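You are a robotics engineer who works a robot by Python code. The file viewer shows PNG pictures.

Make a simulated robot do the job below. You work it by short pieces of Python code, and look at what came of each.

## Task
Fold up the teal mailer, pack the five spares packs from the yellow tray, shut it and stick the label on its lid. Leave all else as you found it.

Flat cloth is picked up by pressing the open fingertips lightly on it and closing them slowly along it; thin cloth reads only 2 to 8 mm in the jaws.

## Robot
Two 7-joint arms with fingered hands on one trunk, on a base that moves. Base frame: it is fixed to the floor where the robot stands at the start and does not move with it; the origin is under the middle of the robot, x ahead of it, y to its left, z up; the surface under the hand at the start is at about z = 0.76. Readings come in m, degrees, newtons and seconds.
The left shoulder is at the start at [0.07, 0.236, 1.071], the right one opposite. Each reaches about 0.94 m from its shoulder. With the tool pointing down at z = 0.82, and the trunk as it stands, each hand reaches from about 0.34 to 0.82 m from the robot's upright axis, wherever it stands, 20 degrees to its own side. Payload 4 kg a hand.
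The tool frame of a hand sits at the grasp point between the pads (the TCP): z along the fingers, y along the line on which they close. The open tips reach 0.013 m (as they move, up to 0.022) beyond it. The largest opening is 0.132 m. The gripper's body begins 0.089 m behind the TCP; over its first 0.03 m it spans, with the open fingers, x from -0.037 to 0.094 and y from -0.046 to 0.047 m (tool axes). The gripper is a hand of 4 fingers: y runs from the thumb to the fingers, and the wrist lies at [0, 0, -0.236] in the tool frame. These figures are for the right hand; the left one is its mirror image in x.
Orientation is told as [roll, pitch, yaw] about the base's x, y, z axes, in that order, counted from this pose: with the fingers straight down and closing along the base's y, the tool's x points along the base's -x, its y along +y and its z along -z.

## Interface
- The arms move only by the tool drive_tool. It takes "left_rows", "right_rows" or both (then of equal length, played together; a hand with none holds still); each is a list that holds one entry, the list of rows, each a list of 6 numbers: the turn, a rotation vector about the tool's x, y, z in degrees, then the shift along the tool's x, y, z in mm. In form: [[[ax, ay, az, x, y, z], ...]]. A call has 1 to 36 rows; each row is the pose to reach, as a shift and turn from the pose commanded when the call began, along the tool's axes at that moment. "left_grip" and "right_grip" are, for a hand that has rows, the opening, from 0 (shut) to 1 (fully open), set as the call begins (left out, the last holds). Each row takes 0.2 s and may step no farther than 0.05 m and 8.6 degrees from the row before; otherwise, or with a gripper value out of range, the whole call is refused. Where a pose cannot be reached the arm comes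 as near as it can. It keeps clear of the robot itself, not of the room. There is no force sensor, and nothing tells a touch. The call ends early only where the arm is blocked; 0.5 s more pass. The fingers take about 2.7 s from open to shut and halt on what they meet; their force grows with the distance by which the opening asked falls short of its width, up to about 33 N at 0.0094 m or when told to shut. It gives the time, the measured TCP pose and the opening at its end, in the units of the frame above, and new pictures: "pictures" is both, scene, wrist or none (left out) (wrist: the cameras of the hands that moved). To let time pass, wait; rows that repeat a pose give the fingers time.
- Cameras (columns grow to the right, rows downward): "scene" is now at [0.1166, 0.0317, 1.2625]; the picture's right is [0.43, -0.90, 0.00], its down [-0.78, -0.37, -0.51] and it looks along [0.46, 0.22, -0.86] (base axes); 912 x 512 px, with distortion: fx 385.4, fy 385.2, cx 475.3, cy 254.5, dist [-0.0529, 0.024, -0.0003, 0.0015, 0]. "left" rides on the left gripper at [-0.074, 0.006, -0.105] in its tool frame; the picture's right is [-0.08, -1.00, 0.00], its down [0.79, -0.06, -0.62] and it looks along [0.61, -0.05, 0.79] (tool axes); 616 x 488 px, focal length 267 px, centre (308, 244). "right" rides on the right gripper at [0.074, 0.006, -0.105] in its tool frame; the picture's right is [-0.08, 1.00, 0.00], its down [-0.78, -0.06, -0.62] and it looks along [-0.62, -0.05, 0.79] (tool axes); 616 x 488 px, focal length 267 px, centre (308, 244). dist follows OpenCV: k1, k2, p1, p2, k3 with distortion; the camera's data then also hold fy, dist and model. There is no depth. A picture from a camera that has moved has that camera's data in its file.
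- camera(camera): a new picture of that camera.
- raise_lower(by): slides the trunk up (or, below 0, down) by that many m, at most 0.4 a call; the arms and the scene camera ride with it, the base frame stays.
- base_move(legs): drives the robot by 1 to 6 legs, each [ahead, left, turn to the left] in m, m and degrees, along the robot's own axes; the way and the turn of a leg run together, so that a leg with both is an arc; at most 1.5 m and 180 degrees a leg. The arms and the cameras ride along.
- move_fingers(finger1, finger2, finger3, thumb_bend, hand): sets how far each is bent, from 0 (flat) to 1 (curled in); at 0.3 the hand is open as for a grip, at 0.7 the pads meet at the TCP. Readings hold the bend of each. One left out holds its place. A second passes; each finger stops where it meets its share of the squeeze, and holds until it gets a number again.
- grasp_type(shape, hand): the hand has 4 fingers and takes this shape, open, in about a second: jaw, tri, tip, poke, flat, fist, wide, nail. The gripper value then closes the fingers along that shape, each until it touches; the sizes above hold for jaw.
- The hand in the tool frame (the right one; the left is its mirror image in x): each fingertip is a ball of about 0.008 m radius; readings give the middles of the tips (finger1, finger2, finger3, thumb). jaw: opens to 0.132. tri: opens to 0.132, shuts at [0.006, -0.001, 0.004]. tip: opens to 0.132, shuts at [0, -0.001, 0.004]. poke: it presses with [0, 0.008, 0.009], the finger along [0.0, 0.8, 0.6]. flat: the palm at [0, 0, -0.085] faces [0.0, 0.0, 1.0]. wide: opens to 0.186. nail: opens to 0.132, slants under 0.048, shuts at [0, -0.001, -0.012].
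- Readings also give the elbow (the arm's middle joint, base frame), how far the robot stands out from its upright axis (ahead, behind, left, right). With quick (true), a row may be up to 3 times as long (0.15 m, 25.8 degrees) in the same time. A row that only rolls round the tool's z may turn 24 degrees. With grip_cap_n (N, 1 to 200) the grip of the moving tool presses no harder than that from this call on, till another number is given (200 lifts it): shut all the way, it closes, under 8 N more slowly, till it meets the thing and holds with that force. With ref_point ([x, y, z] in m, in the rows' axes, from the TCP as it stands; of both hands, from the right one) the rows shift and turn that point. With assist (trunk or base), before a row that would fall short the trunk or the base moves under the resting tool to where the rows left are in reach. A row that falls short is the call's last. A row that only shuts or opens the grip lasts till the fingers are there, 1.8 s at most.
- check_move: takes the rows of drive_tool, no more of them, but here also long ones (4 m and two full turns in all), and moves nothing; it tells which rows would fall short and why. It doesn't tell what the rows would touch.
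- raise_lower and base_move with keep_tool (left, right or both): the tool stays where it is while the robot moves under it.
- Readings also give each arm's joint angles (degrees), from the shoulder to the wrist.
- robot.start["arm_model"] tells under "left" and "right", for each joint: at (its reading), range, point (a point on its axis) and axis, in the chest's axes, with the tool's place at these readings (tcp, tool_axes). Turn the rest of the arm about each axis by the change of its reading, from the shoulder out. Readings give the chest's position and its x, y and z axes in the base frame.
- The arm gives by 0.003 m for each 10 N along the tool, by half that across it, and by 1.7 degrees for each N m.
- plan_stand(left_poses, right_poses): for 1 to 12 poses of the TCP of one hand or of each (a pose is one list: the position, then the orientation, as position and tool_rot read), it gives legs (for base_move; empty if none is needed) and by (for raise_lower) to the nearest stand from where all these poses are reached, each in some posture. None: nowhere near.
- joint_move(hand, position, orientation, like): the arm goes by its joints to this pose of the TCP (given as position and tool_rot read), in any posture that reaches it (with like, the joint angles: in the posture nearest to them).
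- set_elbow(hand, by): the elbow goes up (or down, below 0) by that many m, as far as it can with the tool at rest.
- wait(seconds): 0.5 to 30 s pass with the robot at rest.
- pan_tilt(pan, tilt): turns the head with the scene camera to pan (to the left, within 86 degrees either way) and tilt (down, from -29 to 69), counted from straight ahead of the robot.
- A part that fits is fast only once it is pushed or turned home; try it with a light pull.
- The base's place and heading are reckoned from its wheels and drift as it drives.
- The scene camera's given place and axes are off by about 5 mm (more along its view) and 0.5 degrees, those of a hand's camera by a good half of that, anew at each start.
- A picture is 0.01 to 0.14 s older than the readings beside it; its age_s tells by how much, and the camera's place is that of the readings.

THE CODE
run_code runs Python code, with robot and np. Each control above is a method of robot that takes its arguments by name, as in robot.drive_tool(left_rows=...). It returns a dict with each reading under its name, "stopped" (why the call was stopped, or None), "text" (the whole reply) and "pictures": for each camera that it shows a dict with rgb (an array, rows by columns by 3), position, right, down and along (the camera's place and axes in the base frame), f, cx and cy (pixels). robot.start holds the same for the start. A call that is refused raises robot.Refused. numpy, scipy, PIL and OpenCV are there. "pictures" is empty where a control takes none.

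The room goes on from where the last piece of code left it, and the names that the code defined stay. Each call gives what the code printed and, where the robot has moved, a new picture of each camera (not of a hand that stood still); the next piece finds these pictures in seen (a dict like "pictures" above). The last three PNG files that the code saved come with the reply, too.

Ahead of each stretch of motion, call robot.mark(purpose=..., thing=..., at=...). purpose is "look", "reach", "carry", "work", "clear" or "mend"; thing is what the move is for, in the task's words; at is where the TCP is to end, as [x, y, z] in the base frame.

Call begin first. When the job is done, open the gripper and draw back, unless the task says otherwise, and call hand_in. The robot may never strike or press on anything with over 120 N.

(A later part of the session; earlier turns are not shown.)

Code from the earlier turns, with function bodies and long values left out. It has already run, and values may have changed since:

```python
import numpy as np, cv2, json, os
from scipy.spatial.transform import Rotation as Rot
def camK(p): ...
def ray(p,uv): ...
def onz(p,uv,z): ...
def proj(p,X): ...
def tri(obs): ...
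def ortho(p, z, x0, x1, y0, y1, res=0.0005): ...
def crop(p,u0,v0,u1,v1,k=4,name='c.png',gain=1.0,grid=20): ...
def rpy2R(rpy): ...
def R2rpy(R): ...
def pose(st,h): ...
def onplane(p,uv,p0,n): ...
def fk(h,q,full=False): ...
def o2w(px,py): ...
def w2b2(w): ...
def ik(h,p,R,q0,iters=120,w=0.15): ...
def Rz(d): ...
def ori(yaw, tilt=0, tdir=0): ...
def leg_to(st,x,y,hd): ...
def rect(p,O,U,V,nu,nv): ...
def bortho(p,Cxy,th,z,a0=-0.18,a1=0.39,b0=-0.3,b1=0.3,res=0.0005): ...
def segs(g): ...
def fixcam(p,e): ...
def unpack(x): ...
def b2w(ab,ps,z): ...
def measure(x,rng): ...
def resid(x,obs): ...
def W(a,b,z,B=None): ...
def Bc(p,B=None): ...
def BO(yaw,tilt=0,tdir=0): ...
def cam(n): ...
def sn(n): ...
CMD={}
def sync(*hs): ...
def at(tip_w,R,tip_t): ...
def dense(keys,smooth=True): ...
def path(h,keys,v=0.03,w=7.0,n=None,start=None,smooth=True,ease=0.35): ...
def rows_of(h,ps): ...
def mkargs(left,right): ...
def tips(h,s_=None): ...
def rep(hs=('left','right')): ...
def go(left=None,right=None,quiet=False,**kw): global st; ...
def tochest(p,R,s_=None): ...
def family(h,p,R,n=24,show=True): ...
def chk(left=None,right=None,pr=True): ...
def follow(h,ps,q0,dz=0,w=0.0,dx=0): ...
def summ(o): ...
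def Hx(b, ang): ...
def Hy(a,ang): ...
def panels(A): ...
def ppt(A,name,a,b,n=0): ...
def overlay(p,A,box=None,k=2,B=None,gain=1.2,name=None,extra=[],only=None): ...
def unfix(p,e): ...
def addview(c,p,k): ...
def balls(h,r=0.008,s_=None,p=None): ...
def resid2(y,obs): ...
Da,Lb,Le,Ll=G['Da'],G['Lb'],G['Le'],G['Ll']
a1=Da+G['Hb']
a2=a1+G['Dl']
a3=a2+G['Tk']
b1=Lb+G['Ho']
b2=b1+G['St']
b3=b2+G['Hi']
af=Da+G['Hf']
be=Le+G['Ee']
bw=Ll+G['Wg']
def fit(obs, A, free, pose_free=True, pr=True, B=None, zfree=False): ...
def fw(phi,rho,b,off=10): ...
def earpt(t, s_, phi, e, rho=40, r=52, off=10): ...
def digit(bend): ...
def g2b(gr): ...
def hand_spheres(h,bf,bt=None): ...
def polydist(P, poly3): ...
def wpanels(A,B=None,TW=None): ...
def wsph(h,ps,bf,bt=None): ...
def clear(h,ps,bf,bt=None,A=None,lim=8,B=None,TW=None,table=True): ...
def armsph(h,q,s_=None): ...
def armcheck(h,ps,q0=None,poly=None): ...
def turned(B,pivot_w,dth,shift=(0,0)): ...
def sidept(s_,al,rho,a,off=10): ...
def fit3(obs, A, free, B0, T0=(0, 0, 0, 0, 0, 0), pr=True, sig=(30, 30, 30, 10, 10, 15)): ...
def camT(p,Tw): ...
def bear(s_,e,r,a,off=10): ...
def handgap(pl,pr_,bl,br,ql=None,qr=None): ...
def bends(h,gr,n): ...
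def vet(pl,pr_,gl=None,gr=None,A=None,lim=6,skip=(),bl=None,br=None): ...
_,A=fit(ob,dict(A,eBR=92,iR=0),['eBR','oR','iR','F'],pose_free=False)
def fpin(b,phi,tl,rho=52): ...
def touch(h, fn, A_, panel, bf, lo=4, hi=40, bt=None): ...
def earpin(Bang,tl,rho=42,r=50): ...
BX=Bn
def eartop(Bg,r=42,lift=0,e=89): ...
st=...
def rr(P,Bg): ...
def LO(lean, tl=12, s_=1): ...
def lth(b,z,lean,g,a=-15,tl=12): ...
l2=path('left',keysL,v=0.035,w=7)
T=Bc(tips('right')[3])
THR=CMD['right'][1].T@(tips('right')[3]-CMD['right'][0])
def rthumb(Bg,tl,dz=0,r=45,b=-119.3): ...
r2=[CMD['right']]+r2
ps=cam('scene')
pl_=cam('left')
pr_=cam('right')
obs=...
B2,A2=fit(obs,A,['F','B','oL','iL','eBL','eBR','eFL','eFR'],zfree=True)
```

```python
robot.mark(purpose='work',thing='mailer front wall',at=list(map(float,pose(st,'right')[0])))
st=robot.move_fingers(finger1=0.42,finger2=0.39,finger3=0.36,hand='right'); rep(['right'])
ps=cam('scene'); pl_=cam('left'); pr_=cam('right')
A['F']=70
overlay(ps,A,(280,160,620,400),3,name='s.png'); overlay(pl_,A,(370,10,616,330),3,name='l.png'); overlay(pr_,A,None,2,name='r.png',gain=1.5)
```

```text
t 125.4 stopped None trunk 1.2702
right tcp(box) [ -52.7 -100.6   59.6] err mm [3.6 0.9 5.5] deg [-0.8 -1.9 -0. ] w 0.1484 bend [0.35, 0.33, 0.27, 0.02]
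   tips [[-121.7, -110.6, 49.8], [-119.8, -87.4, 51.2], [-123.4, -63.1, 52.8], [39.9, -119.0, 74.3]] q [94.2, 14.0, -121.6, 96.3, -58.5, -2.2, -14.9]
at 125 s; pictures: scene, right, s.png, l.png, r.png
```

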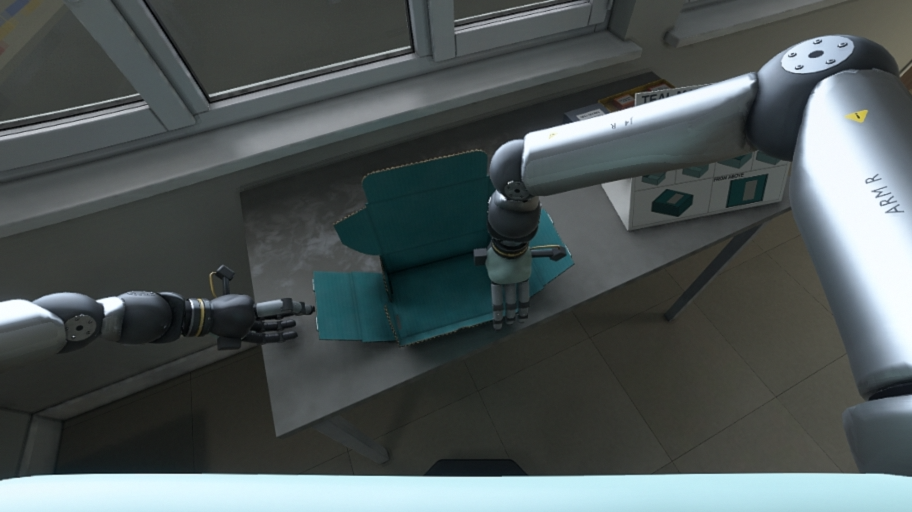

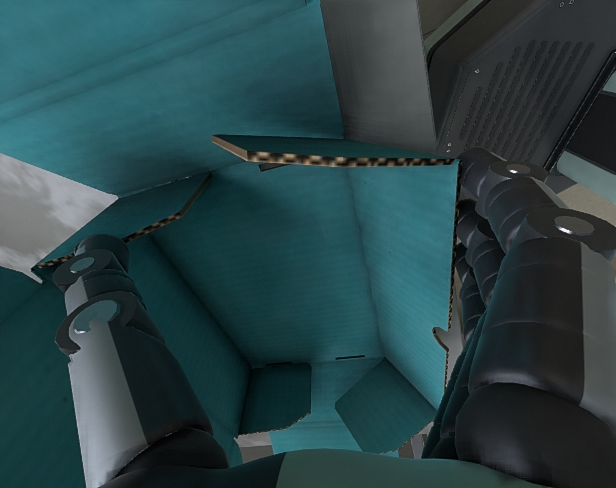

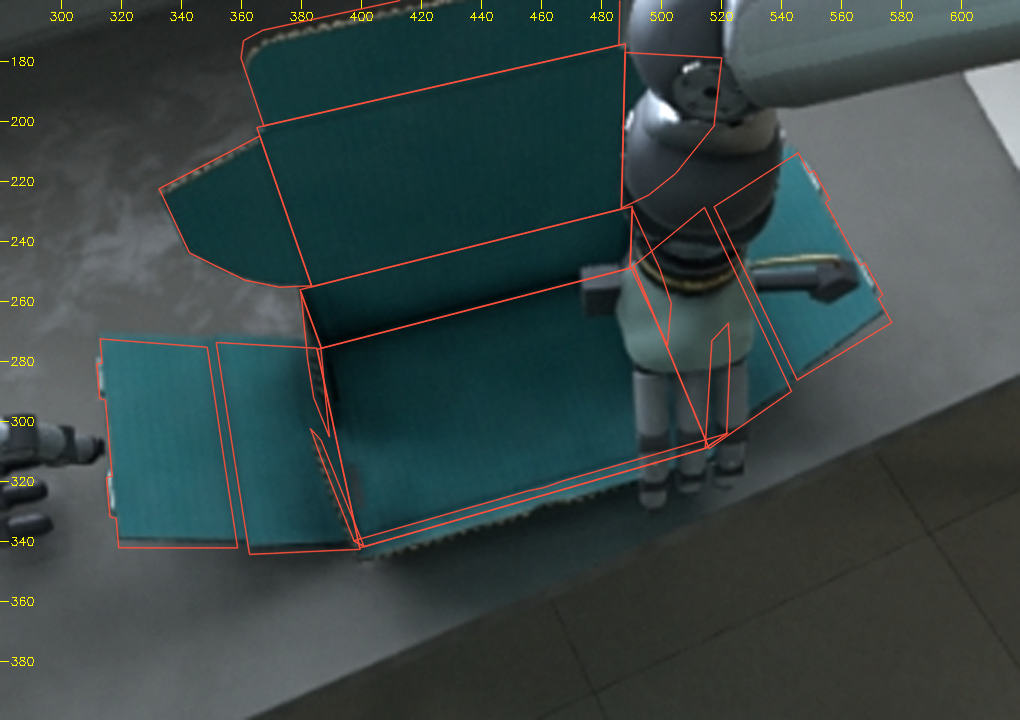

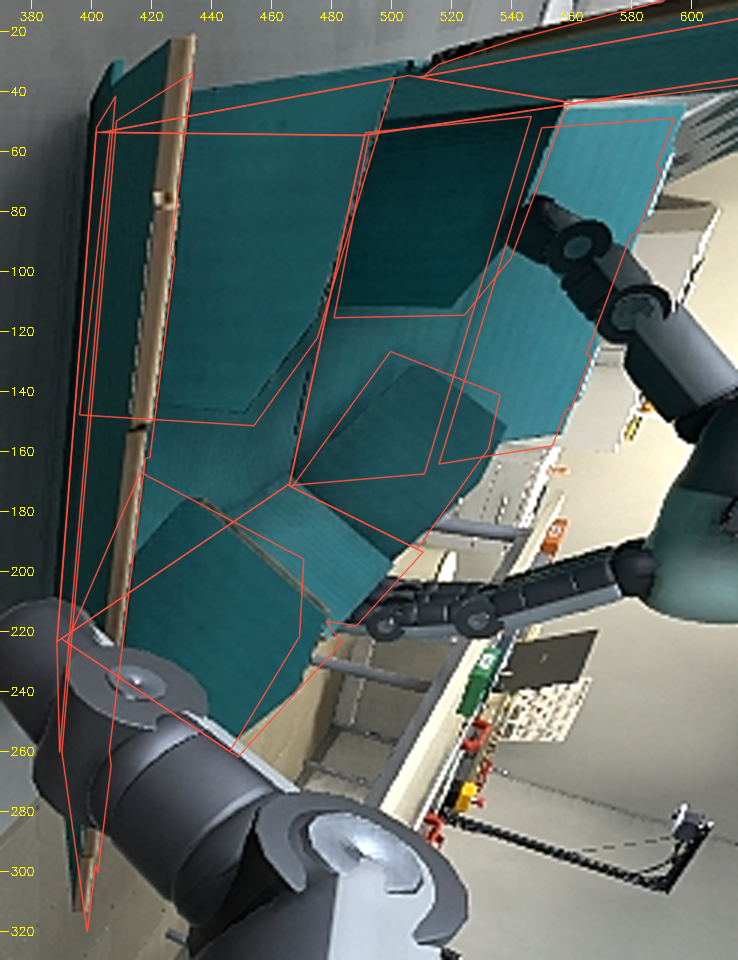

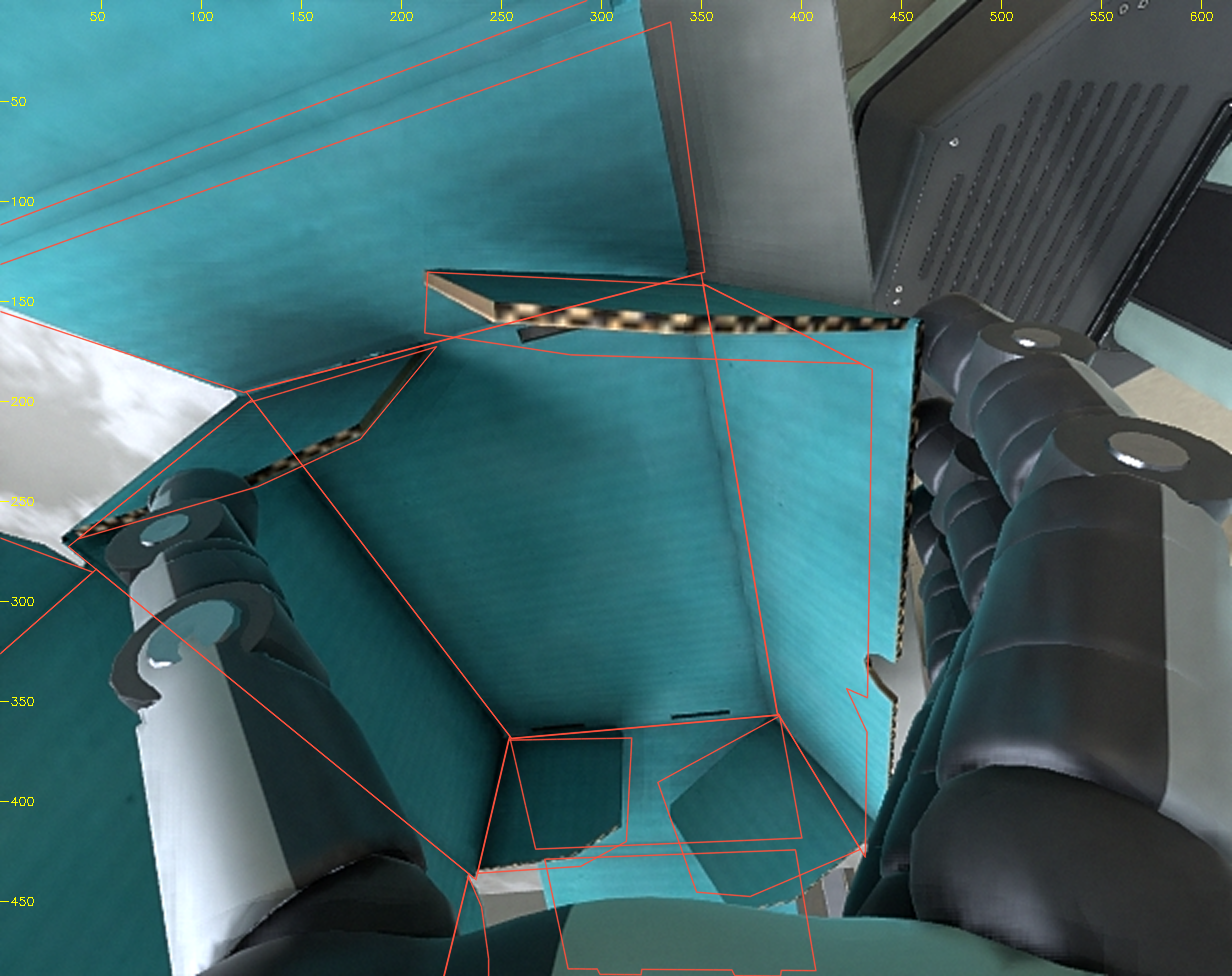

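```python
def pivot(ps_,pt,deg,axis=(0,1,0),shift=(0,0,0)):
    Rr=Rot.from_rotvec(Rz(BX['th'])@np.array(axis,float)*np.radians(deg)).as_matrix()
    return (pt+Rr@(ps_[0]-pt)+Rz(BX['th'])@np.array(shift)/1000,Rr@ps_[1])
thc=CMD['right'][0]+CMD['right'][1]@THR
k=pivot(CMD['right'],thc,3.8,shift=(0,0,-0.5)); print(np.round(Bc(k[0]+k[1]@[0,0.07,0.005])-Bc(CMD['right'][0]+CMD['right'][1]@[0,0.07,0.005]),1))
go(None,path('right',[k],n=4))
ps=cam('scene'); pl_=cam('left'); pr_=cam('right')
overlay(pl_,A,(370,10,616,330),3,name='l.png'); overlay(pr_,A,None,2,name='r.png',gain=1.5)
```

```text
[-0.6  0.  10.2]
t 126.7 stopped None trunk 1.2703
right tcp(box) [ -54.5 -100.5   63.1] err mm [2.1 1.  3.3] deg [-0.3 -1.9  0.1] w 0.142 bend [0.4, 0.36, 0.28, 0.2]
   tips [[-114.8, -112.1, 58.1], [-116.3, -88.2, 57.9], [-125.5, -63.5, 58.7], [40.6, -118.8, 72.1]] q [94.4, 13.0, -121.0, 93.1, -60.3, 3.2, -16.7]
at 127 s; pictures: scene, right, l.png, r.png
```

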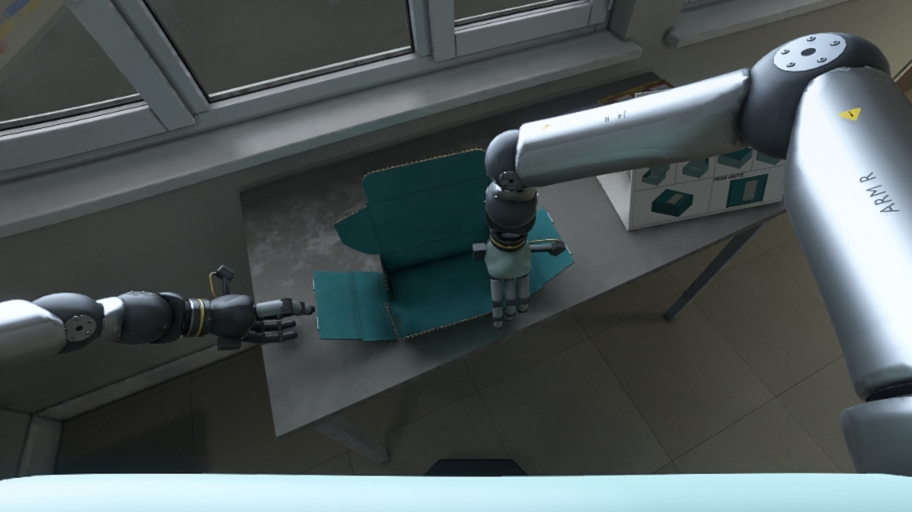

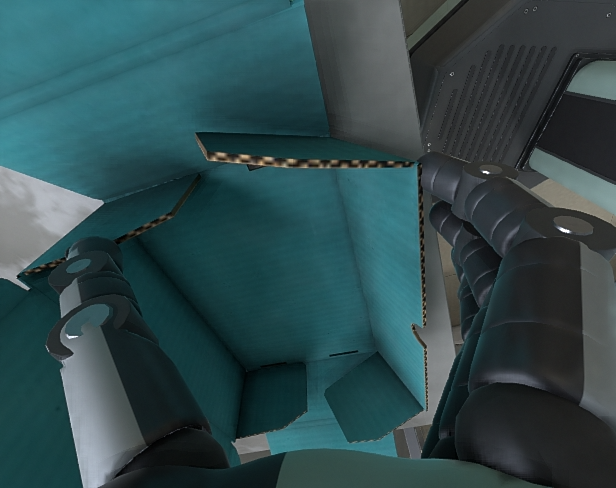

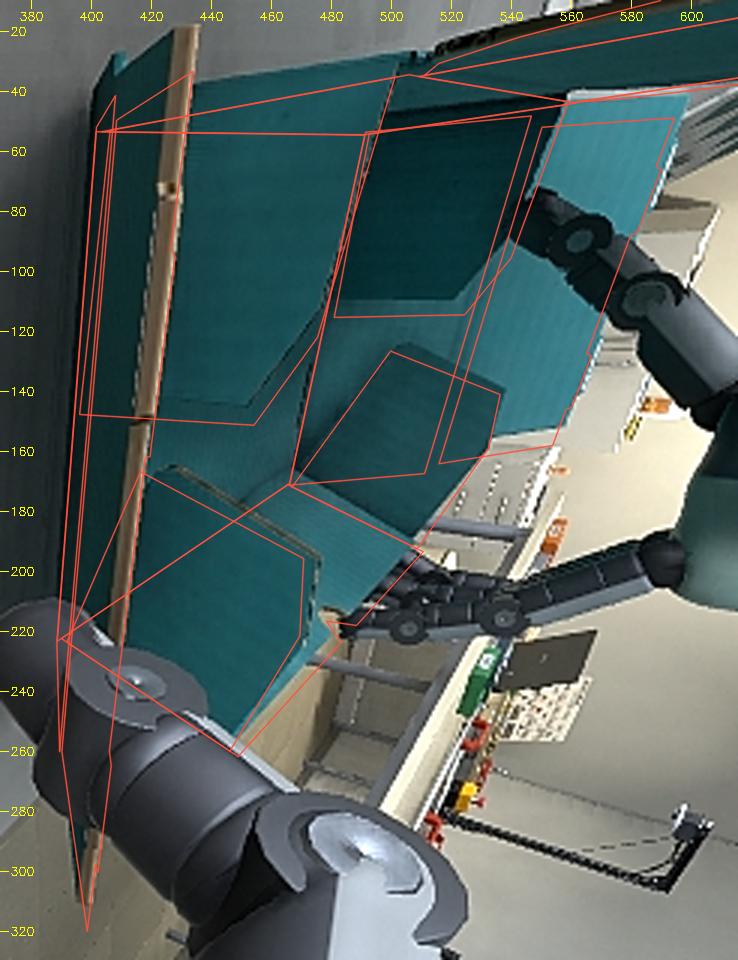

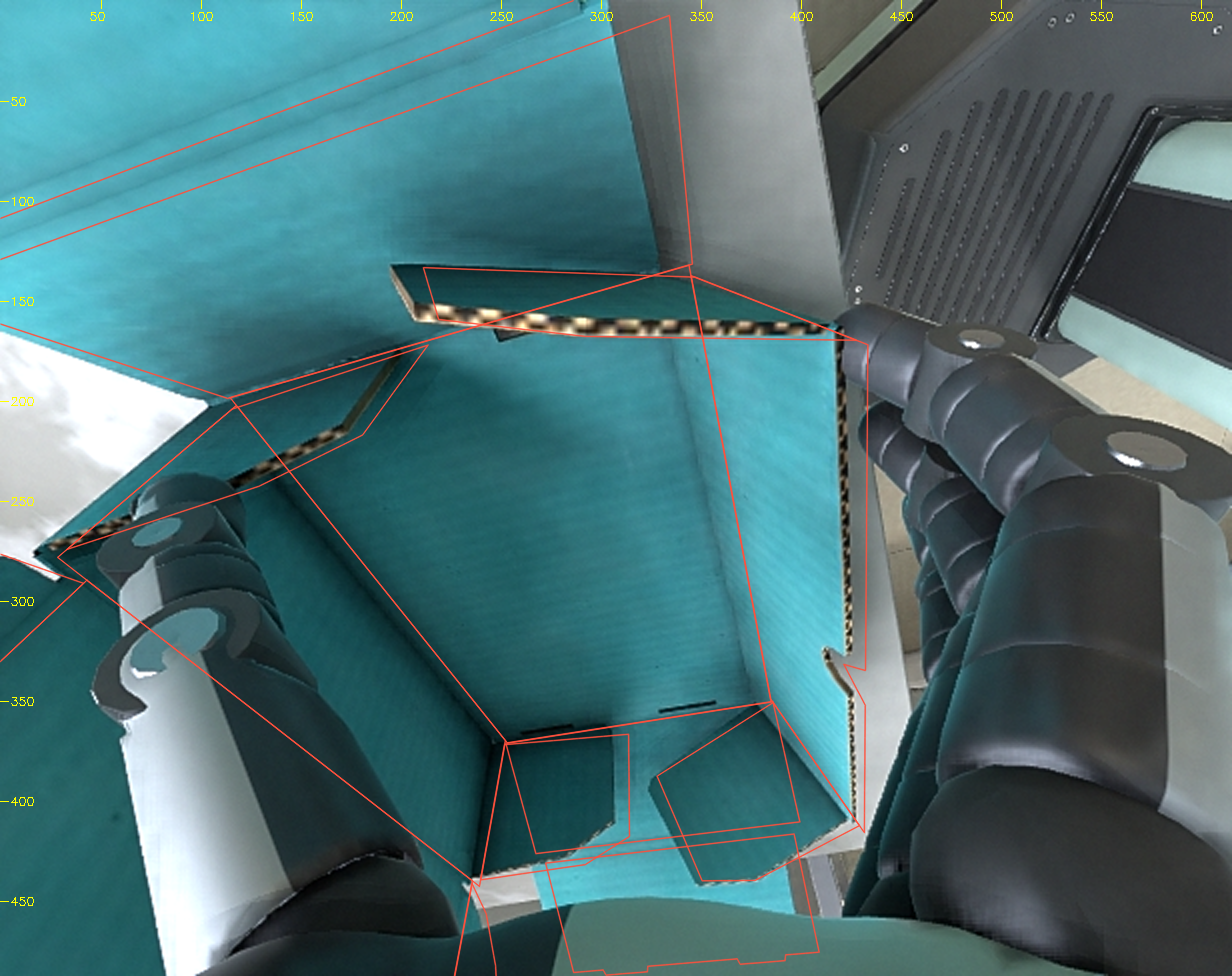

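```python
crop(pr_,230,330,470,470,5,'r.png',gain=1.8,grid=10)
crop(ps,300,240,480,370,6,'s.png',gain=1.6,grid=10)
print(st['text'])
p,R=pose(st,'right'); print(np.round([R.T@(t-p)*1000 for t in tips('right')],1))
```

```text
time_s: 126.7
left_position: [0.4217, 0.4539, 0.816]
left_tool_rot: [-44.6, -12.0, -7.8]
left_gripper_width: 0.055
left_shape: jaw
left_bend: [0.53, 0.54, 0.53, 0.53]
left_fingertips: [[-0.0234, 0.0351, 0.0051], [-0.0003, 0.0351, 0.0051], [0.0226, 0.0361, 0.0047], [0.0002, -0.0378, 0.003]]
left_joint angles: [81.2, 83.8, -126.6, 106.0, -12.7, 19.9, -148.7]
left_elbow: [0.2407, 0.8024, 1.2424]
right_position: [0.3173, 0.0711, 0.8261]
right_tool_rot: [0.8, 0.5, 72.2]
right_gripper_width: 0.142
right_shape: fingers
right_bend: [0.4, 0.36, 0.28, 0.2]
right_fingertips: [[0.0229, 0.0569, 0.006], [-0.0003, 0.0629, 0.0061], [-0.0228, 0.0767, 0.0053], [-0.0002, -0.0967, -0.0104]]
right_joint angles: [94.4, 13.0, -121.0, 93.1, -60.3, 3.2, -16.7]
right_elbow: [0.1501, -0.1052, 1.2818]
right joints allow a turn about the tool's z of: [200.0, -170.0]
trunk travel left (down, up): [-0.75, 0.19]
robot x, y, heading: [-0.1119, 0.3247, -24.2]
stands out: [0.609, 0.288, 0.648, 0.36]
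chest position: [-0.1102, 0.3291, 1.2703]
chest axes: [[0.9127, -0.4087, -0.0018], [0.4087, 0.9127, -0.0017], [0.0023, 0.0008, 1.0]]
head pan, tilt: [0.0, 55.1]
[[ 22.9  56.9   6. ]
 [ -0.3  62.9   6.1]
 [-22.8  76.7   5.3]
 [ -0.2 -96.7 -10.4]]
at 127 s; pictures: r.png, s.png
```

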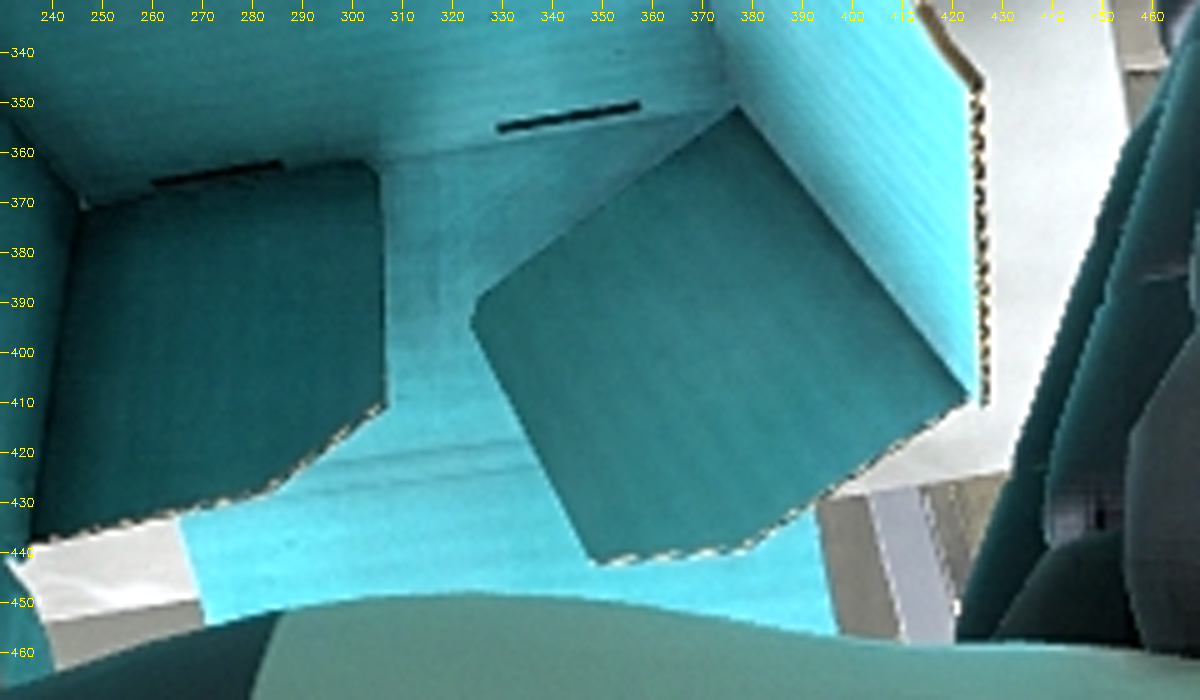

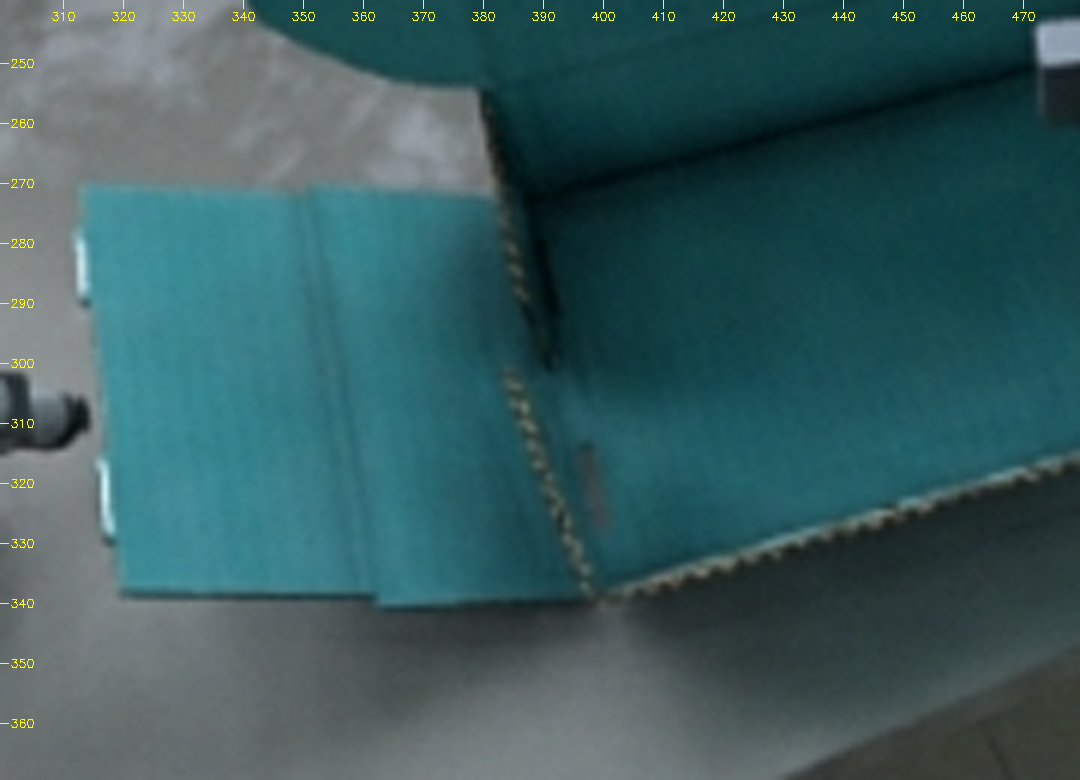

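```python
obs=[(pr_,'base',(Da,-Le),(104,202)),(pr_,'base',(-Da,Lb),(377,351)),(pr_,'base',(Da,Lb),(245.5,371)),
(pr_,'base',(-24.7,113.8),(329,355.3)),(pr_,'base',(-57,113.8),(357,350.5)),(pr_,'base',(57,113.8),(260,366.3)),(pr_,'base',(24.7,113.8),(286,362.3)),
(pr_,'F',(-af,-Le),(418,163)),(ps,'F',(-af,Le),(399,339)),(pr_,'F',(-af,Le),(424.5,410)),
(ps,'base',(-24.7,113.8),(397,313.3)),(ps,'base',(-57,113.8),(400,328)),(ps,'B',(a1,Le),(379.5,254)),(pr_,'B',(a1,-Le),(18,276)),
(ps,'iL',(74,b3),(313,270.3)),(ps,'iL',(-74,b3),(319.5,338.5)),(ps,'oL',(-Da-1,b1),(362,340.3)),(ps,'oL',(Da+1,b1),(351,270.5)),(pl_,'iL',(74,b3),(436,18)),(pl_,'iL',(-74,b3),(398,311)),
(pr_,'eBL',(Da+55,be),(307,410)),(ps,'eBL',(Da+55,be),(391.5,301)),(pr_,'eBR',(Da+55,-be),(172,214)),
(ps,'eFL',(-Da-55,be),(384.5,301)),(pr_,'eFL',(-Da-55,be),(348,442))]
B2,A2=fit(obs,A,['F','B','oL','iL','eBL','eBR','eFL'],zfree=True)
BX.update(c=B2['c'],th=B2['th']); A.update({k:round(float(v),1) for k,v in A2.items()}); print(BX,A); rep(['right'])
p,R=pose(st,'right'); ya=(Rz(BX['th']).T@R[:,1])[0]
tg=[]
for t in tips('right')[:3]:
    y=(R.T@(t-p))[1]*1000+(-87.5-Bc(t)[0])/ya; tg.append(float(np.round(0.7-0.4*(y-8.6)/65.5,3)))
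print(tg)
```

```text
shift(box mm) [ 8.4 -2.3] dth 0.59 dz -0.4 {'F': 65.7, 'B': 92.3, 'oL': 31.4, 'iL': 2.9, 'eBL': 91.8, 'eBR': 89.3, 'eFL': 83.2} res [  0.3   1.2   0.9  -1.6   1.5  -0.3   0.3  -1.1   0.7  -0.9   1.7  -0.9   1.8  -1.2  -0.    0.8   0.1  -0.4   3.4   1.2   0.6   0.2   0.9  -0.4   0.3   0.8
  -1.    1.2   0.2  -0.3   0.8   0.2   1.7   0.3   0.7   0.4  -0.9  -4.4   2.1  -0.9   0.3  -2.1  -1.6 -10.8   0.2  -0.2   0.2  -0.8   0.4   0.4]
{'c': array([0.3913, 0.1612]), 'th': np.float64(-6.165688970450991), 'z': np.float64(0.7630000093281858)} {'F': 65.7, 'eFR': 68.3, 'oR': 44.0, 'eBR': 89.3, 'iR': -10.0, 'eFL': 83.2, 'oL': 31.4, 'iL': 2.9, 'eBL': 91.8, 'B': 92.3, 'lid': 0.0}
t 126.7 stopped None trunk 1.2703
right tcp(box) [-63.9 -97.6  63.1] err mm [2.2 0.9 3.3] deg [-0.3 -1.9  0.1] w 0.142 bend [0.4, 0.36, 0.28, 0.2]
   tips [[-124.4, -108.6, 58.1], [-125.6, -84.6, 57.9], [-134.5, -59.8, 58.7], [31.0, -116.8, 72.1]] q [94.4, 13.0, -121.0, 93.1, -60.3, 3.2, -16.7]
[0.635, 0.606, 0.577]
at 127 s; pictures: none, as the robot has not moved
```

```python
st=robot.move_fingers(finger1=0.605,finger2=0.58,finger3=0.55,hand='right'); rep(['right'])
ps=cam('scene'); pl_=cam('left'); pr_=cam('right')
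A['F']=86
overlay(ps,A,(280,160,620,400),3,name='s.png'); overlay(pl_,A,(370,10,616,330),3,name='l.png'); overlay(pr_,A,None,2,name='r.png',gain=1.5)
```

```text
t 128.3 stopped None trunk 1.2703
right tcp(box) [-64.4 -97.7  62.1] err mm [1.7 0.8 2.3] deg [-0.5 -1.6 -0. ] w 0.1186 bend [0.56, 0.59, 0.48, 0.31]
   tips [[-100.9, -112.9, 57.4], [-89.3, -92.8, 56.3], [-100.9, -66.4, 53.4], [32.7, -117.8, 71.9]] q [94.3, 12.7, -121.1, 92.9, -60.6, 3.5, -16.7]
at 128 s; pictures: scene, right, s.png, l.png, r.png
```

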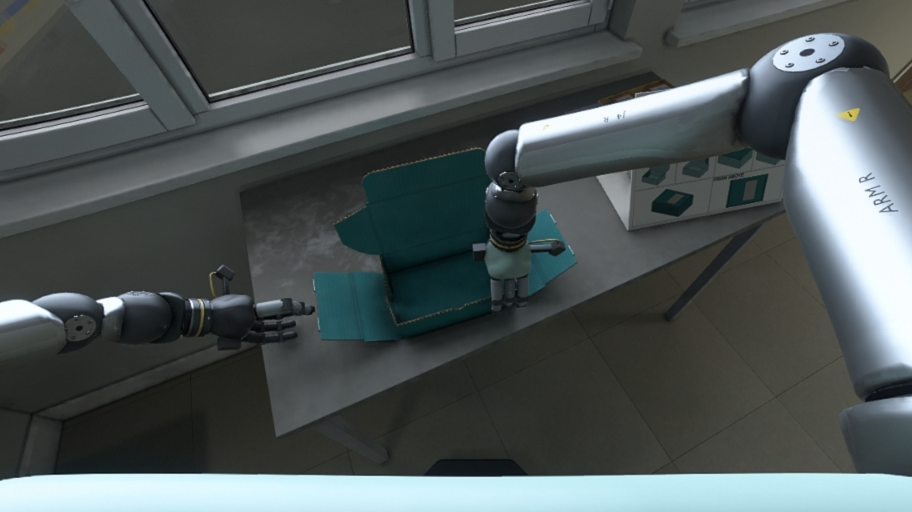

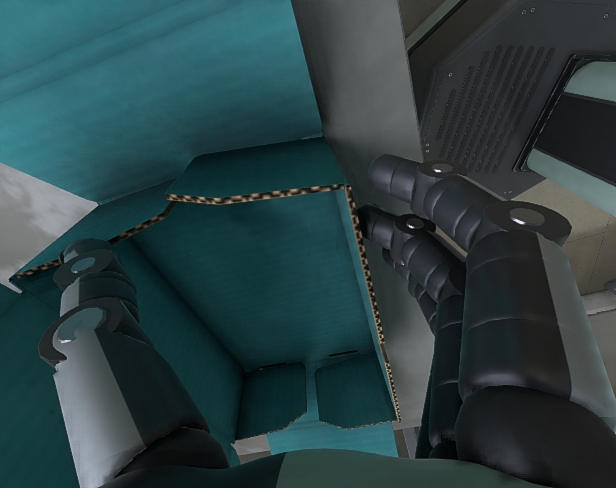

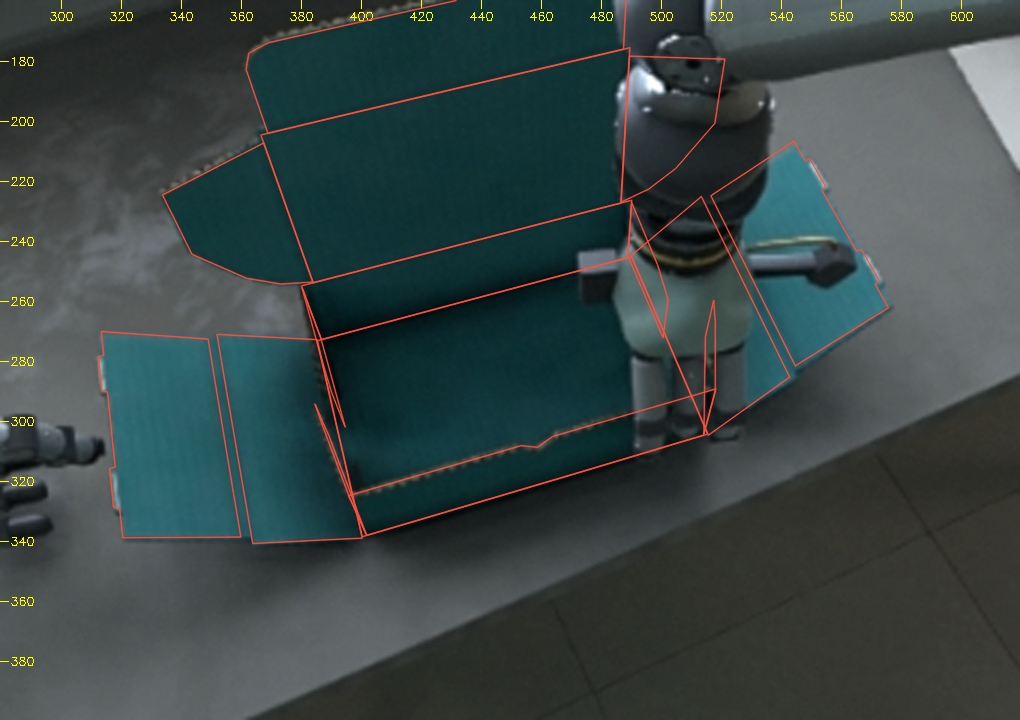

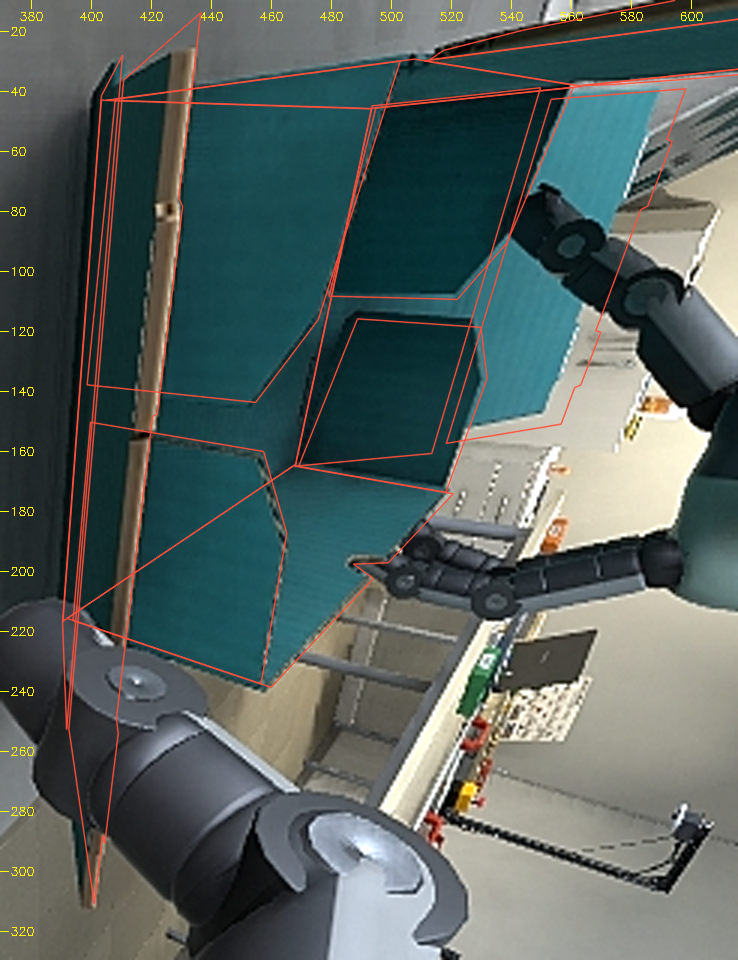

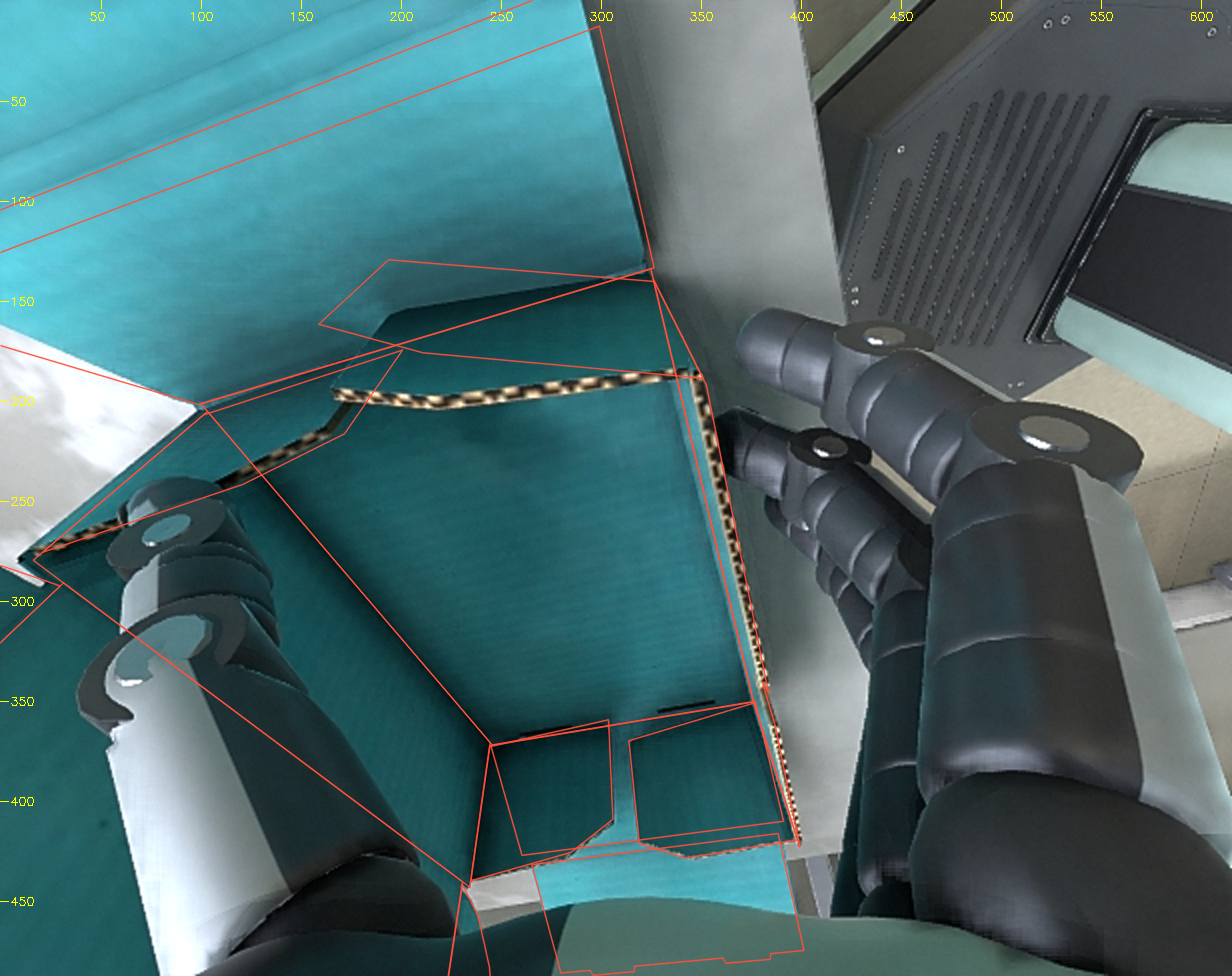

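```python
c_=robot.camera(camera='right'); print([k for k in c_.keys()]); 
p,R=pose(st,'right'); print(np.round([R.T@(t-p)*1000 for t in tips('right')],1))
def hand2d(tb,tz,lean,g):
    l=np.radians(lean); Y=np.array([np.cos(l),-np.sin(l)]); Z=np.array([-np.sin(l),-np.cos(l)])
    o=np.array([tb,tz])+Y*(9.6+66.5*g)-Z*4; J=digit(0.7-0.4*g)*1000; P=[];r=[]
    for sg,rr_ in ((1,[13,12.5,10.5,8]),(-1,[14,13.5,11.5,8.5])):
        for i in range(3):
            for t in np.linspace(0,1,7)[1:]:
                y,z=J[i]+t*(J[i+1]-J[i]); P.append(o+sg*(y+(1 if sg<0 else 0))*Y+z*Z); r.append(rr_[i]+t*(rr_[i+1]-rr_[i]))
    return np.array(P),np.array(r)
def sim2d(keys,mu=1.0,al0=31.4,th0=3,rest=37,ko=0.0027,ki=0.0027,show=True,N=260):
    keys=np.array(keys,float); al,th=al0,th0; ro,ri=rest,0.; stick={}; out=[]
    e=lambda d:np.array([np.cos(np.radians(d)),np.sin(np.radians(d))]); cr=lambda a,b:a[0]*b[1]-a[1]*b[0]
    for s in range(len(keys)-1):
        for t in np.linspace(0,1,N)[1:]:
            P,r=hand2d(*(keys[s]+t*(keys[s+1]-keys[s])))
            for it in range(4):
                H=np.array([120.,0]); F1=H+73*e(al); F2_=F1+6.8*e(al+th/2); Fm=(F1+F2_)/2; to=ti=0; Fn=[0,0]; new={}; inf=None
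                for j,(O,d,L) in enumerate(((H,e(al),73),(F2_,e(al+th),71))):
                    n=np.array([d[1],-d[0]]); q=P-O; u=np.clip(q@d,0,L); v=q-u[:,None]*d; D=np.linalg.norm(v,axis=1); pen=r+1.5-D; i=pen.argmax()
                    if pen[i]>0:
                        nn=v[i]/D[i]; tt=np.array([-nn[1],nn[0]]); cp=O+u[i]*d; Nf=2.0*pen[i]
                        loc=np.array([q[i]@d,q[i]@n]); an=stick.get(j); ft=0
                        if an is not None:
                            qa=P[an[0]]-O; dl=np.array([qa@d,qa@n])-an[1]; ft=np.clip(an[2]+2.0*((dl[0]*d+dl[1]*n)@tt),-mu*Nf,mu*Nf)
                        new[j]=(i,loc,ft); f=-nn*Nf+ft*tt; to+=cr(cp-H,f)/1000; Fn[j]=Nf
                        if j: ti+=cr(cp-Fm,f)/1000; inf=(round(float(q[i]@d)),int(i),np.sign(q[i]@n))
                stick=new
                ro=max(ro,al/2); ri=max(ri,th/2)
                to-=ko*(al-ro)+max(0,al-91)*0.3; ti-=ki*(th-ri)/2
                db=lambda x,f:np.sign(x)*max(0,abs(x)-f)
                al+=db(to,0.016)*0.5; th+=db(ti,0.016)*1.5
        out.append((s+1,round(al),round(th),np.round(Fn,1).tolist(),inf))
    if show: print('mu',mu,out)
    return out
g=0.41
KL=[(265,77,45,g),(253,69,43,g),(222,99,46,g),(184,116,50,g),(142,123,52,g),(108,122,54,g),(87,115,52,g),(69.5,95,30,g),(60.5,66,5,g),(61,48,0,g),(80,33,0,0.26),(101,26,0,0.1)]
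for mu in (0.4,1.0,1.6): sim2d(KL,mu)
```

```text
['stopped', 'text', 'taken', 'pictures']
[[ 22.2  32.5   5.6]
 [  0.2  25.2   6.3]
 [-23.4  41.9   9.2]
 [  0.  -99.  -11.7]]
mu 0.4 [(1, 32, 3, [0.0, 0.1], (77, 32, np.float64(1.0))), (2, 45, 11, [0.0, 0.3], (75, 31, np.float64(1.0))), (3, 55, 24, [0.0, 0.6], (52, 35, np.float64(1.0))), (4, 67, 42, [0.0, 0.9], (47, 35, np.float64(1.0))), (5, 77, 55, [0.0, 1.1], (50, 35, np.float64(1.0))), (6, 88, 58, [2.5, 0.2], (47, 35, np.float64(1.0))), (7, 91, 81, [0.0, 1.6], (47, 35, np.float64(1.0))), (8, 91, 112, [0.0, 1.9], (53, 35, np.float64(1.0))), (9, 86, 129, [0.0, 1.7], (64, 35, np.float64(1.0))), (10, 82, 151, [3.5, 2.1], (60, 35, np.float64(1.0))), (11, 79, 172, [5.1, 2.7], (54, 35, np.float64(1.0)))]
mu 1.0 [(1, 32, 3, [0.0, 0.4], (77, 32, np.float64(1.0))), (2, 43, 14, [0.0, 0.5], (75, 31, np.float64(1.0))), (3, 53, 28, [0.0, 0.7], (52, 35, np.float64(1.0))), (4, 64, 50, [0.0, 0.9], (50, 35, np.float64(1.0))), (5, 76, 57, [0.0, 0.8], (51, 35, np.float64(1.0))), (6, 88, 58, [2.7, 0.2], (47, 35, np.float64(1.0))), (7, 90, 82, [0.0, 1.5], (48, 35, np.float64(1.0))), (8, 91, 111, [0.0, 1.8], (52, 35, np.float64(1.0))), (9, 91, 128, [0.0, 1.7], (58, 35, np.float64(1.0))), (10, 85, 151, [0.4, 2.1], (58, 35, np.float64(1.0))), (11, 78, 172, [6.0, 2.8], (55, 35, np.float64(1.0)))]
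mu 1.6 [(1, 31, 3, [0.0, 2.0], (77, 32, np.float64(1.0))), (2, 37, 25, [0.0, 0.4], (73, 32, np.float64(1.0))), (3, 47, 41, [0.0, 0.8], (56, 35, np.float64(1.0))), (4, 57, 61, [0.0, 0.9], (56, 35, np.float64(1.0))), (5, 72, 65, [2.2, 0.2], (55, 35, np.float64(1.0))), (6, 88, 58, [2.8, 0.1], (47, 35, np.float64(1.0))), (7, 90, 82, [0.0, 1.5], (48, 35, np.float64(1.0))), (8, 92, 111, [0.0, 1.8], (52, 35, np.float64(1.0))), (9, 91, 127, [0.0, 1.7], (57, 35, np.float64(1.0))), (10, 85, 151, [0.0, 2.1], (57, 35, np.float64(1.0))), (11, 78, 172, [6.0, 2.8], (55, 35, np.float64(1.0)))]
at 128 s; pictures: none, as the robot has not moved
```

```python
KL=[(265,77,45,g),(252,68,43,g),(221,97,46,g),(183,115,50,g),(141,122,52,g),(107,121,54,g),(85,114,52,g),(67,94,30,g),(58,67,5,g)]
for mu in (0.4,1.0,1.6): sim2d(KL+[(81,44,0,0.24),(103.5,26,0,0.07)],mu)
keysL=[lth(b,z,le,g,a=-16) for b,z,le,_ in KL[1:]]
l3=path('left',keysL,v=0.022,w=6)
A.update(F=86,eFR=80)
print(len(l3)); 
kR=(CMD['right'][0]+[0,0,-0.003],CMD['right'][1]); r3=path('right',[kR],n=2)
vet(l3,r3,A=A,lim=10,skip=('oL','iL','eBR','F'))
print(np.round([Bc(p[0]+p[1]@[0,0.0355,0.005]) for p in l3]))
```

```text
mu 0.4 [(1, 32, 3, [0.0, 0.2], (79, 31, np.float64(1.0))), (2, 45, 11, [0.0, 0.4], (76, 30, np.float64(1.0))), (3, 55, 24, [0.0, 0.7], (50, 35, np.float64(1.0))), (4, 68, 42, [0.0, 0.9], (46, 35, np.float64(1.0))), (5, 78, 55, [0.0, 1.1], (49, 35, np.float64(1.0))), (6, 90, 57, [2.7, 0.2], (46, 35, np.float64(1.0))), (7, 91, 82, [0.0, 1.6], (48, 35, np.float64(1.0))), (8, 91, 110, [0.0, 1.7], (55, 35, np.float64(1.0))), (9, 86, 145, [3.8, 2.8], (48, 35, np.float64(1.0))), (10, 83, 176, [4.6, 2.8], (51, 35, np.float64(1.0)))]
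mu 1.0 [(1, 32, 3, [0.0, 2.4], (79, 31, np.float64(1.0))), (2, 43, 16, [0.0, 0.4], (73, 31, np.float64(1.0))), (3, 53, 29, [0.0, 0.8], (51, 35, np.float64(1.0))), (4, 64, 50, [0.0, 0.9], (49, 35, np.float64(1.0))), (5, 77, 57, [0.0, 0.9], (50, 35, np.float64(1.0))), (6, 89, 57, [2.8, 0.2], (46, 35, np.float64(1.0))), (7, 91, 82, [0.0, 1.6], (48, 35, np.float64(1.0))), (8, 91, 110, [0.0, 1.7], (55, 35, np.float64(1.0))), (9, 85, 145, [5.5, 2.8], (50, 35, np.float64(1.0))), (10, 83, 176, [4.8, 2.8], (51, 35, np.float64(1.0)))]
mu 1.6 [(1, 31, 3, [0.0, 4.1], (76, 32, np.float64(1.0))), (2, 34, 31, [0.0, 0.3], (72, 32, np.float64(1.0))), (3, 46, 45, [0.0, 0.8], (55, 35, np.float64(1.0))), (4, 57, 63, [0.0, 0.9], (56, 35, np.float64(1.0))), (5, 72, 66, [2.3, 0.2], (54, 35, np.float64(1.0))), (6, 89, 57, [2.9, 0.1], (46, 35, np.float64(1.0))), (7, 92, 82, [0.0, 1.5], (48, 35, np.float64(1.0))), (8, 91, 109, [0.0, 1.7], (54, 35, np.float64(1.0))), (9, 84, 145, [7.1, 2.8], (51, 35, np.float64(1.0))), (10, 81, 175, [6.0, 2.9], (52, 35, np.float64(1.0)))]
21
left err 0.000 margins [77. 54. 20. 24. 25. 92. 25.] end [  93.   31. -120.  113.  -59.  -21.  -84.] arm-obstacle mm 562
   left 0 {'table': ('f3.2', 8.5)}
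   left 10 {'eFL': ('f2.2', -1.3), 'eBL': ('f1.2', 7.8)}
   left 11 {'eFL': ('f3.2', -5.9), 'eBL': ('f1.2', 2.5), 'wL': ('cam', 9.6)}
   left 12 {'eFL': ('f2.2', -6.6), 'eBL': ('f1.2', 2.4), 'wL': ('cam', 6.4)}
   left 13 {'eFL': ('f2.2', -6.8), 'eBL': ('f1.2', 3.5), 'wL': ('cam', 6.7)}
   left 14 {'eFL': ('f2.2', -6.4), 'eBL': ('f1.2', 4.6), 'wL': ('cam', 8.3)}
   left 15 {'eFL': ('f2.2', -6.0), 'eBL': ('f1.2', 5.2), 'wL': ('cam', 9.9)}
   left 16 {'eFL': ('f2.2', -5.6), 'eBL': ('f1.2', 5.7)}
   left 17 {'eFL': ('f2.2', -5.4), 'eBL': ('f1.2', 6.2)}
   left 18 {'eFL': ('f2.2', -5.2), 'eBL': ('f1.2', 6.6)}
   left 19 {'eFL': ('f2.2', -5.0), 'eBL': ('f1.2', 7.1)}
   left 20 {'eFL': ('f2.2', -4.8), 'eBL': ('f1.2', 7.5)}
right err 0.000 margins [ 76.  36.  26.  53.  23. 109. 154.] end [  94.   13. -121.   91.  -61.    6.  -18.] arm-obstacle mm 365
   right 0 {'eFR': ('th.2', 8.9)}
   right 1 {'eFR': ('th.2', 8.9)}
hand gap (91, 'palm', 'aux', 20)
CHECK 21 2 every row is in reach
[[ -4. 307.  19.]
 [ -6. 295.  23.]
 [ -6. 284.  35.]
 [ -5. 271.  45.]
 [ -5. 254.  53.]
 [ -4. 236.  59.]
 [ -4. 216.  63.]
 [ -4. 195.  65.]
 [ -4. 174.  65.]
 [ -4. 152.  64.]
 [ -4. 133.  59.]
 [ -5. 127.  56.]
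 [ -6. 127.  56.]
 [ -7. 128.  57.]
 [ -8. 129.  58.]
 [ -9. 129.  58.]
 [-10. 130.  58.]
 [-12. 130.  59.]
 [-13. 130.  59.]
 [-14. 130.  60.]
 [-14. 130.  60.]]
at 128 s; pictures: scene
```

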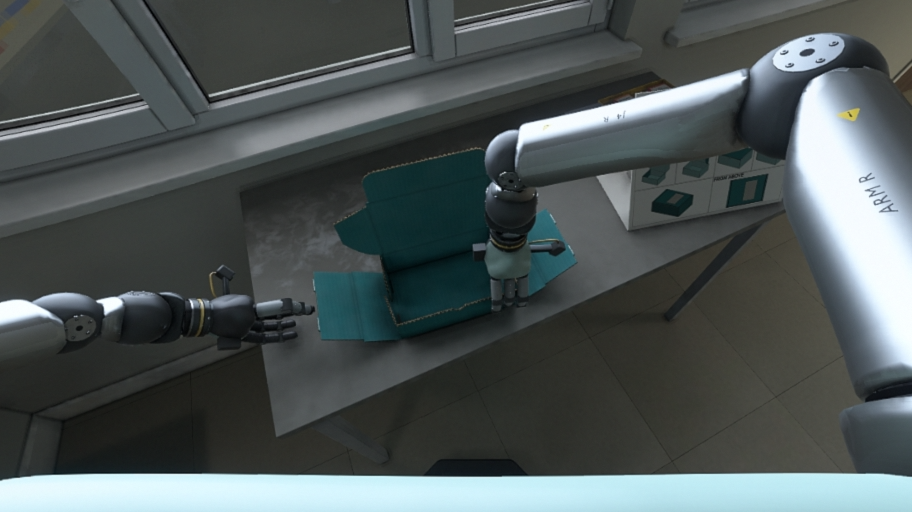

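```python
aL=-22
keysL=[lth(252,68,43,g,a=aL+4),lth(238,85,44.5,g,a=aL+1),lth(221,97,46,g,a=aL)]
l3=path('left',keysL,v=0.016,w=6)
kR=(CMD['right'][0]+Rz(BX['th'])@np.array([0.003,0,0.006]),CMD['right'][1]); r3=path('right',[kR],n=3)
t=vet(l3,r3,A=A,lim=8,skip=('oL','iL','eBR','F','eFR'))
robot.mark(purpose='work',thing='mailer left side wall',at=list(map(float,l3[-1][0])))
go(l3,r3)
ps=cam('scene'); pl_=cam('left'); pr_=cam('right')
A.update(B=89,F=88,oL=43,iL=16)
overlay(ps,A,(280,130,620,370),3,name='s.png'); overlay(pl_,A,None,2,name='l.png'); overlay(pr_,A,None,2,name='r.png',gain=1.5)
```

```text
left err 0.000 margins [88. 63. 20. 30. 72. 98. 24.] end [  82.   84. -126.  114.  -12.   13. -145.] arm-obstacle mm 838
right err 0.000 margins [ 75.  36.  26.  53.  23. 109. 154.] end [  95.   13. -121.   91.  -61.    6.  -18.] arm-obstacle mm 366
hand gap (265, 'th.1', 'aux', 4)
CHECK 5 3 every row is in reach
t 130.5 stopped None trunk 1.2712
left tcp(box) [-19.  248.8  71.8] err mm [-1.9 -0.7 -2. ] deg [ 0.2 -0.1  0.2] w 0.0542 bend [0.53, 0.53, 0.53, 0.54]
   tips [[9.9, 269.7, 48.6], [-12.7, 269.6, 43.8], [-35.9, 270.4, 39.2], [-25.1, 220.2, 94.7]] q [80.6, 84.1, -124.7, 114.1, -11.9, 12.2, -145.2]
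right tcp(box) [-62.2 -98.6  67.4] err mm [ 0.9 -0.1  1.6] deg [-0.4 -0.7  0.4] w 0.1154 bend [0.56, 0.56, 0.54, 0.31]
   tips [[-98.6, -114.0, 63.2], [-93.5, -92.5, 63.7], [-92.5, -69.2, 63.4], [32.5, -118.1, 73.3]] q [94.7, 12.3, -120.8, 92.0, -61.3, 5.0, -17.2]
at 131 s; pictures: scene, right, left, s.png, l.png, r.png
```

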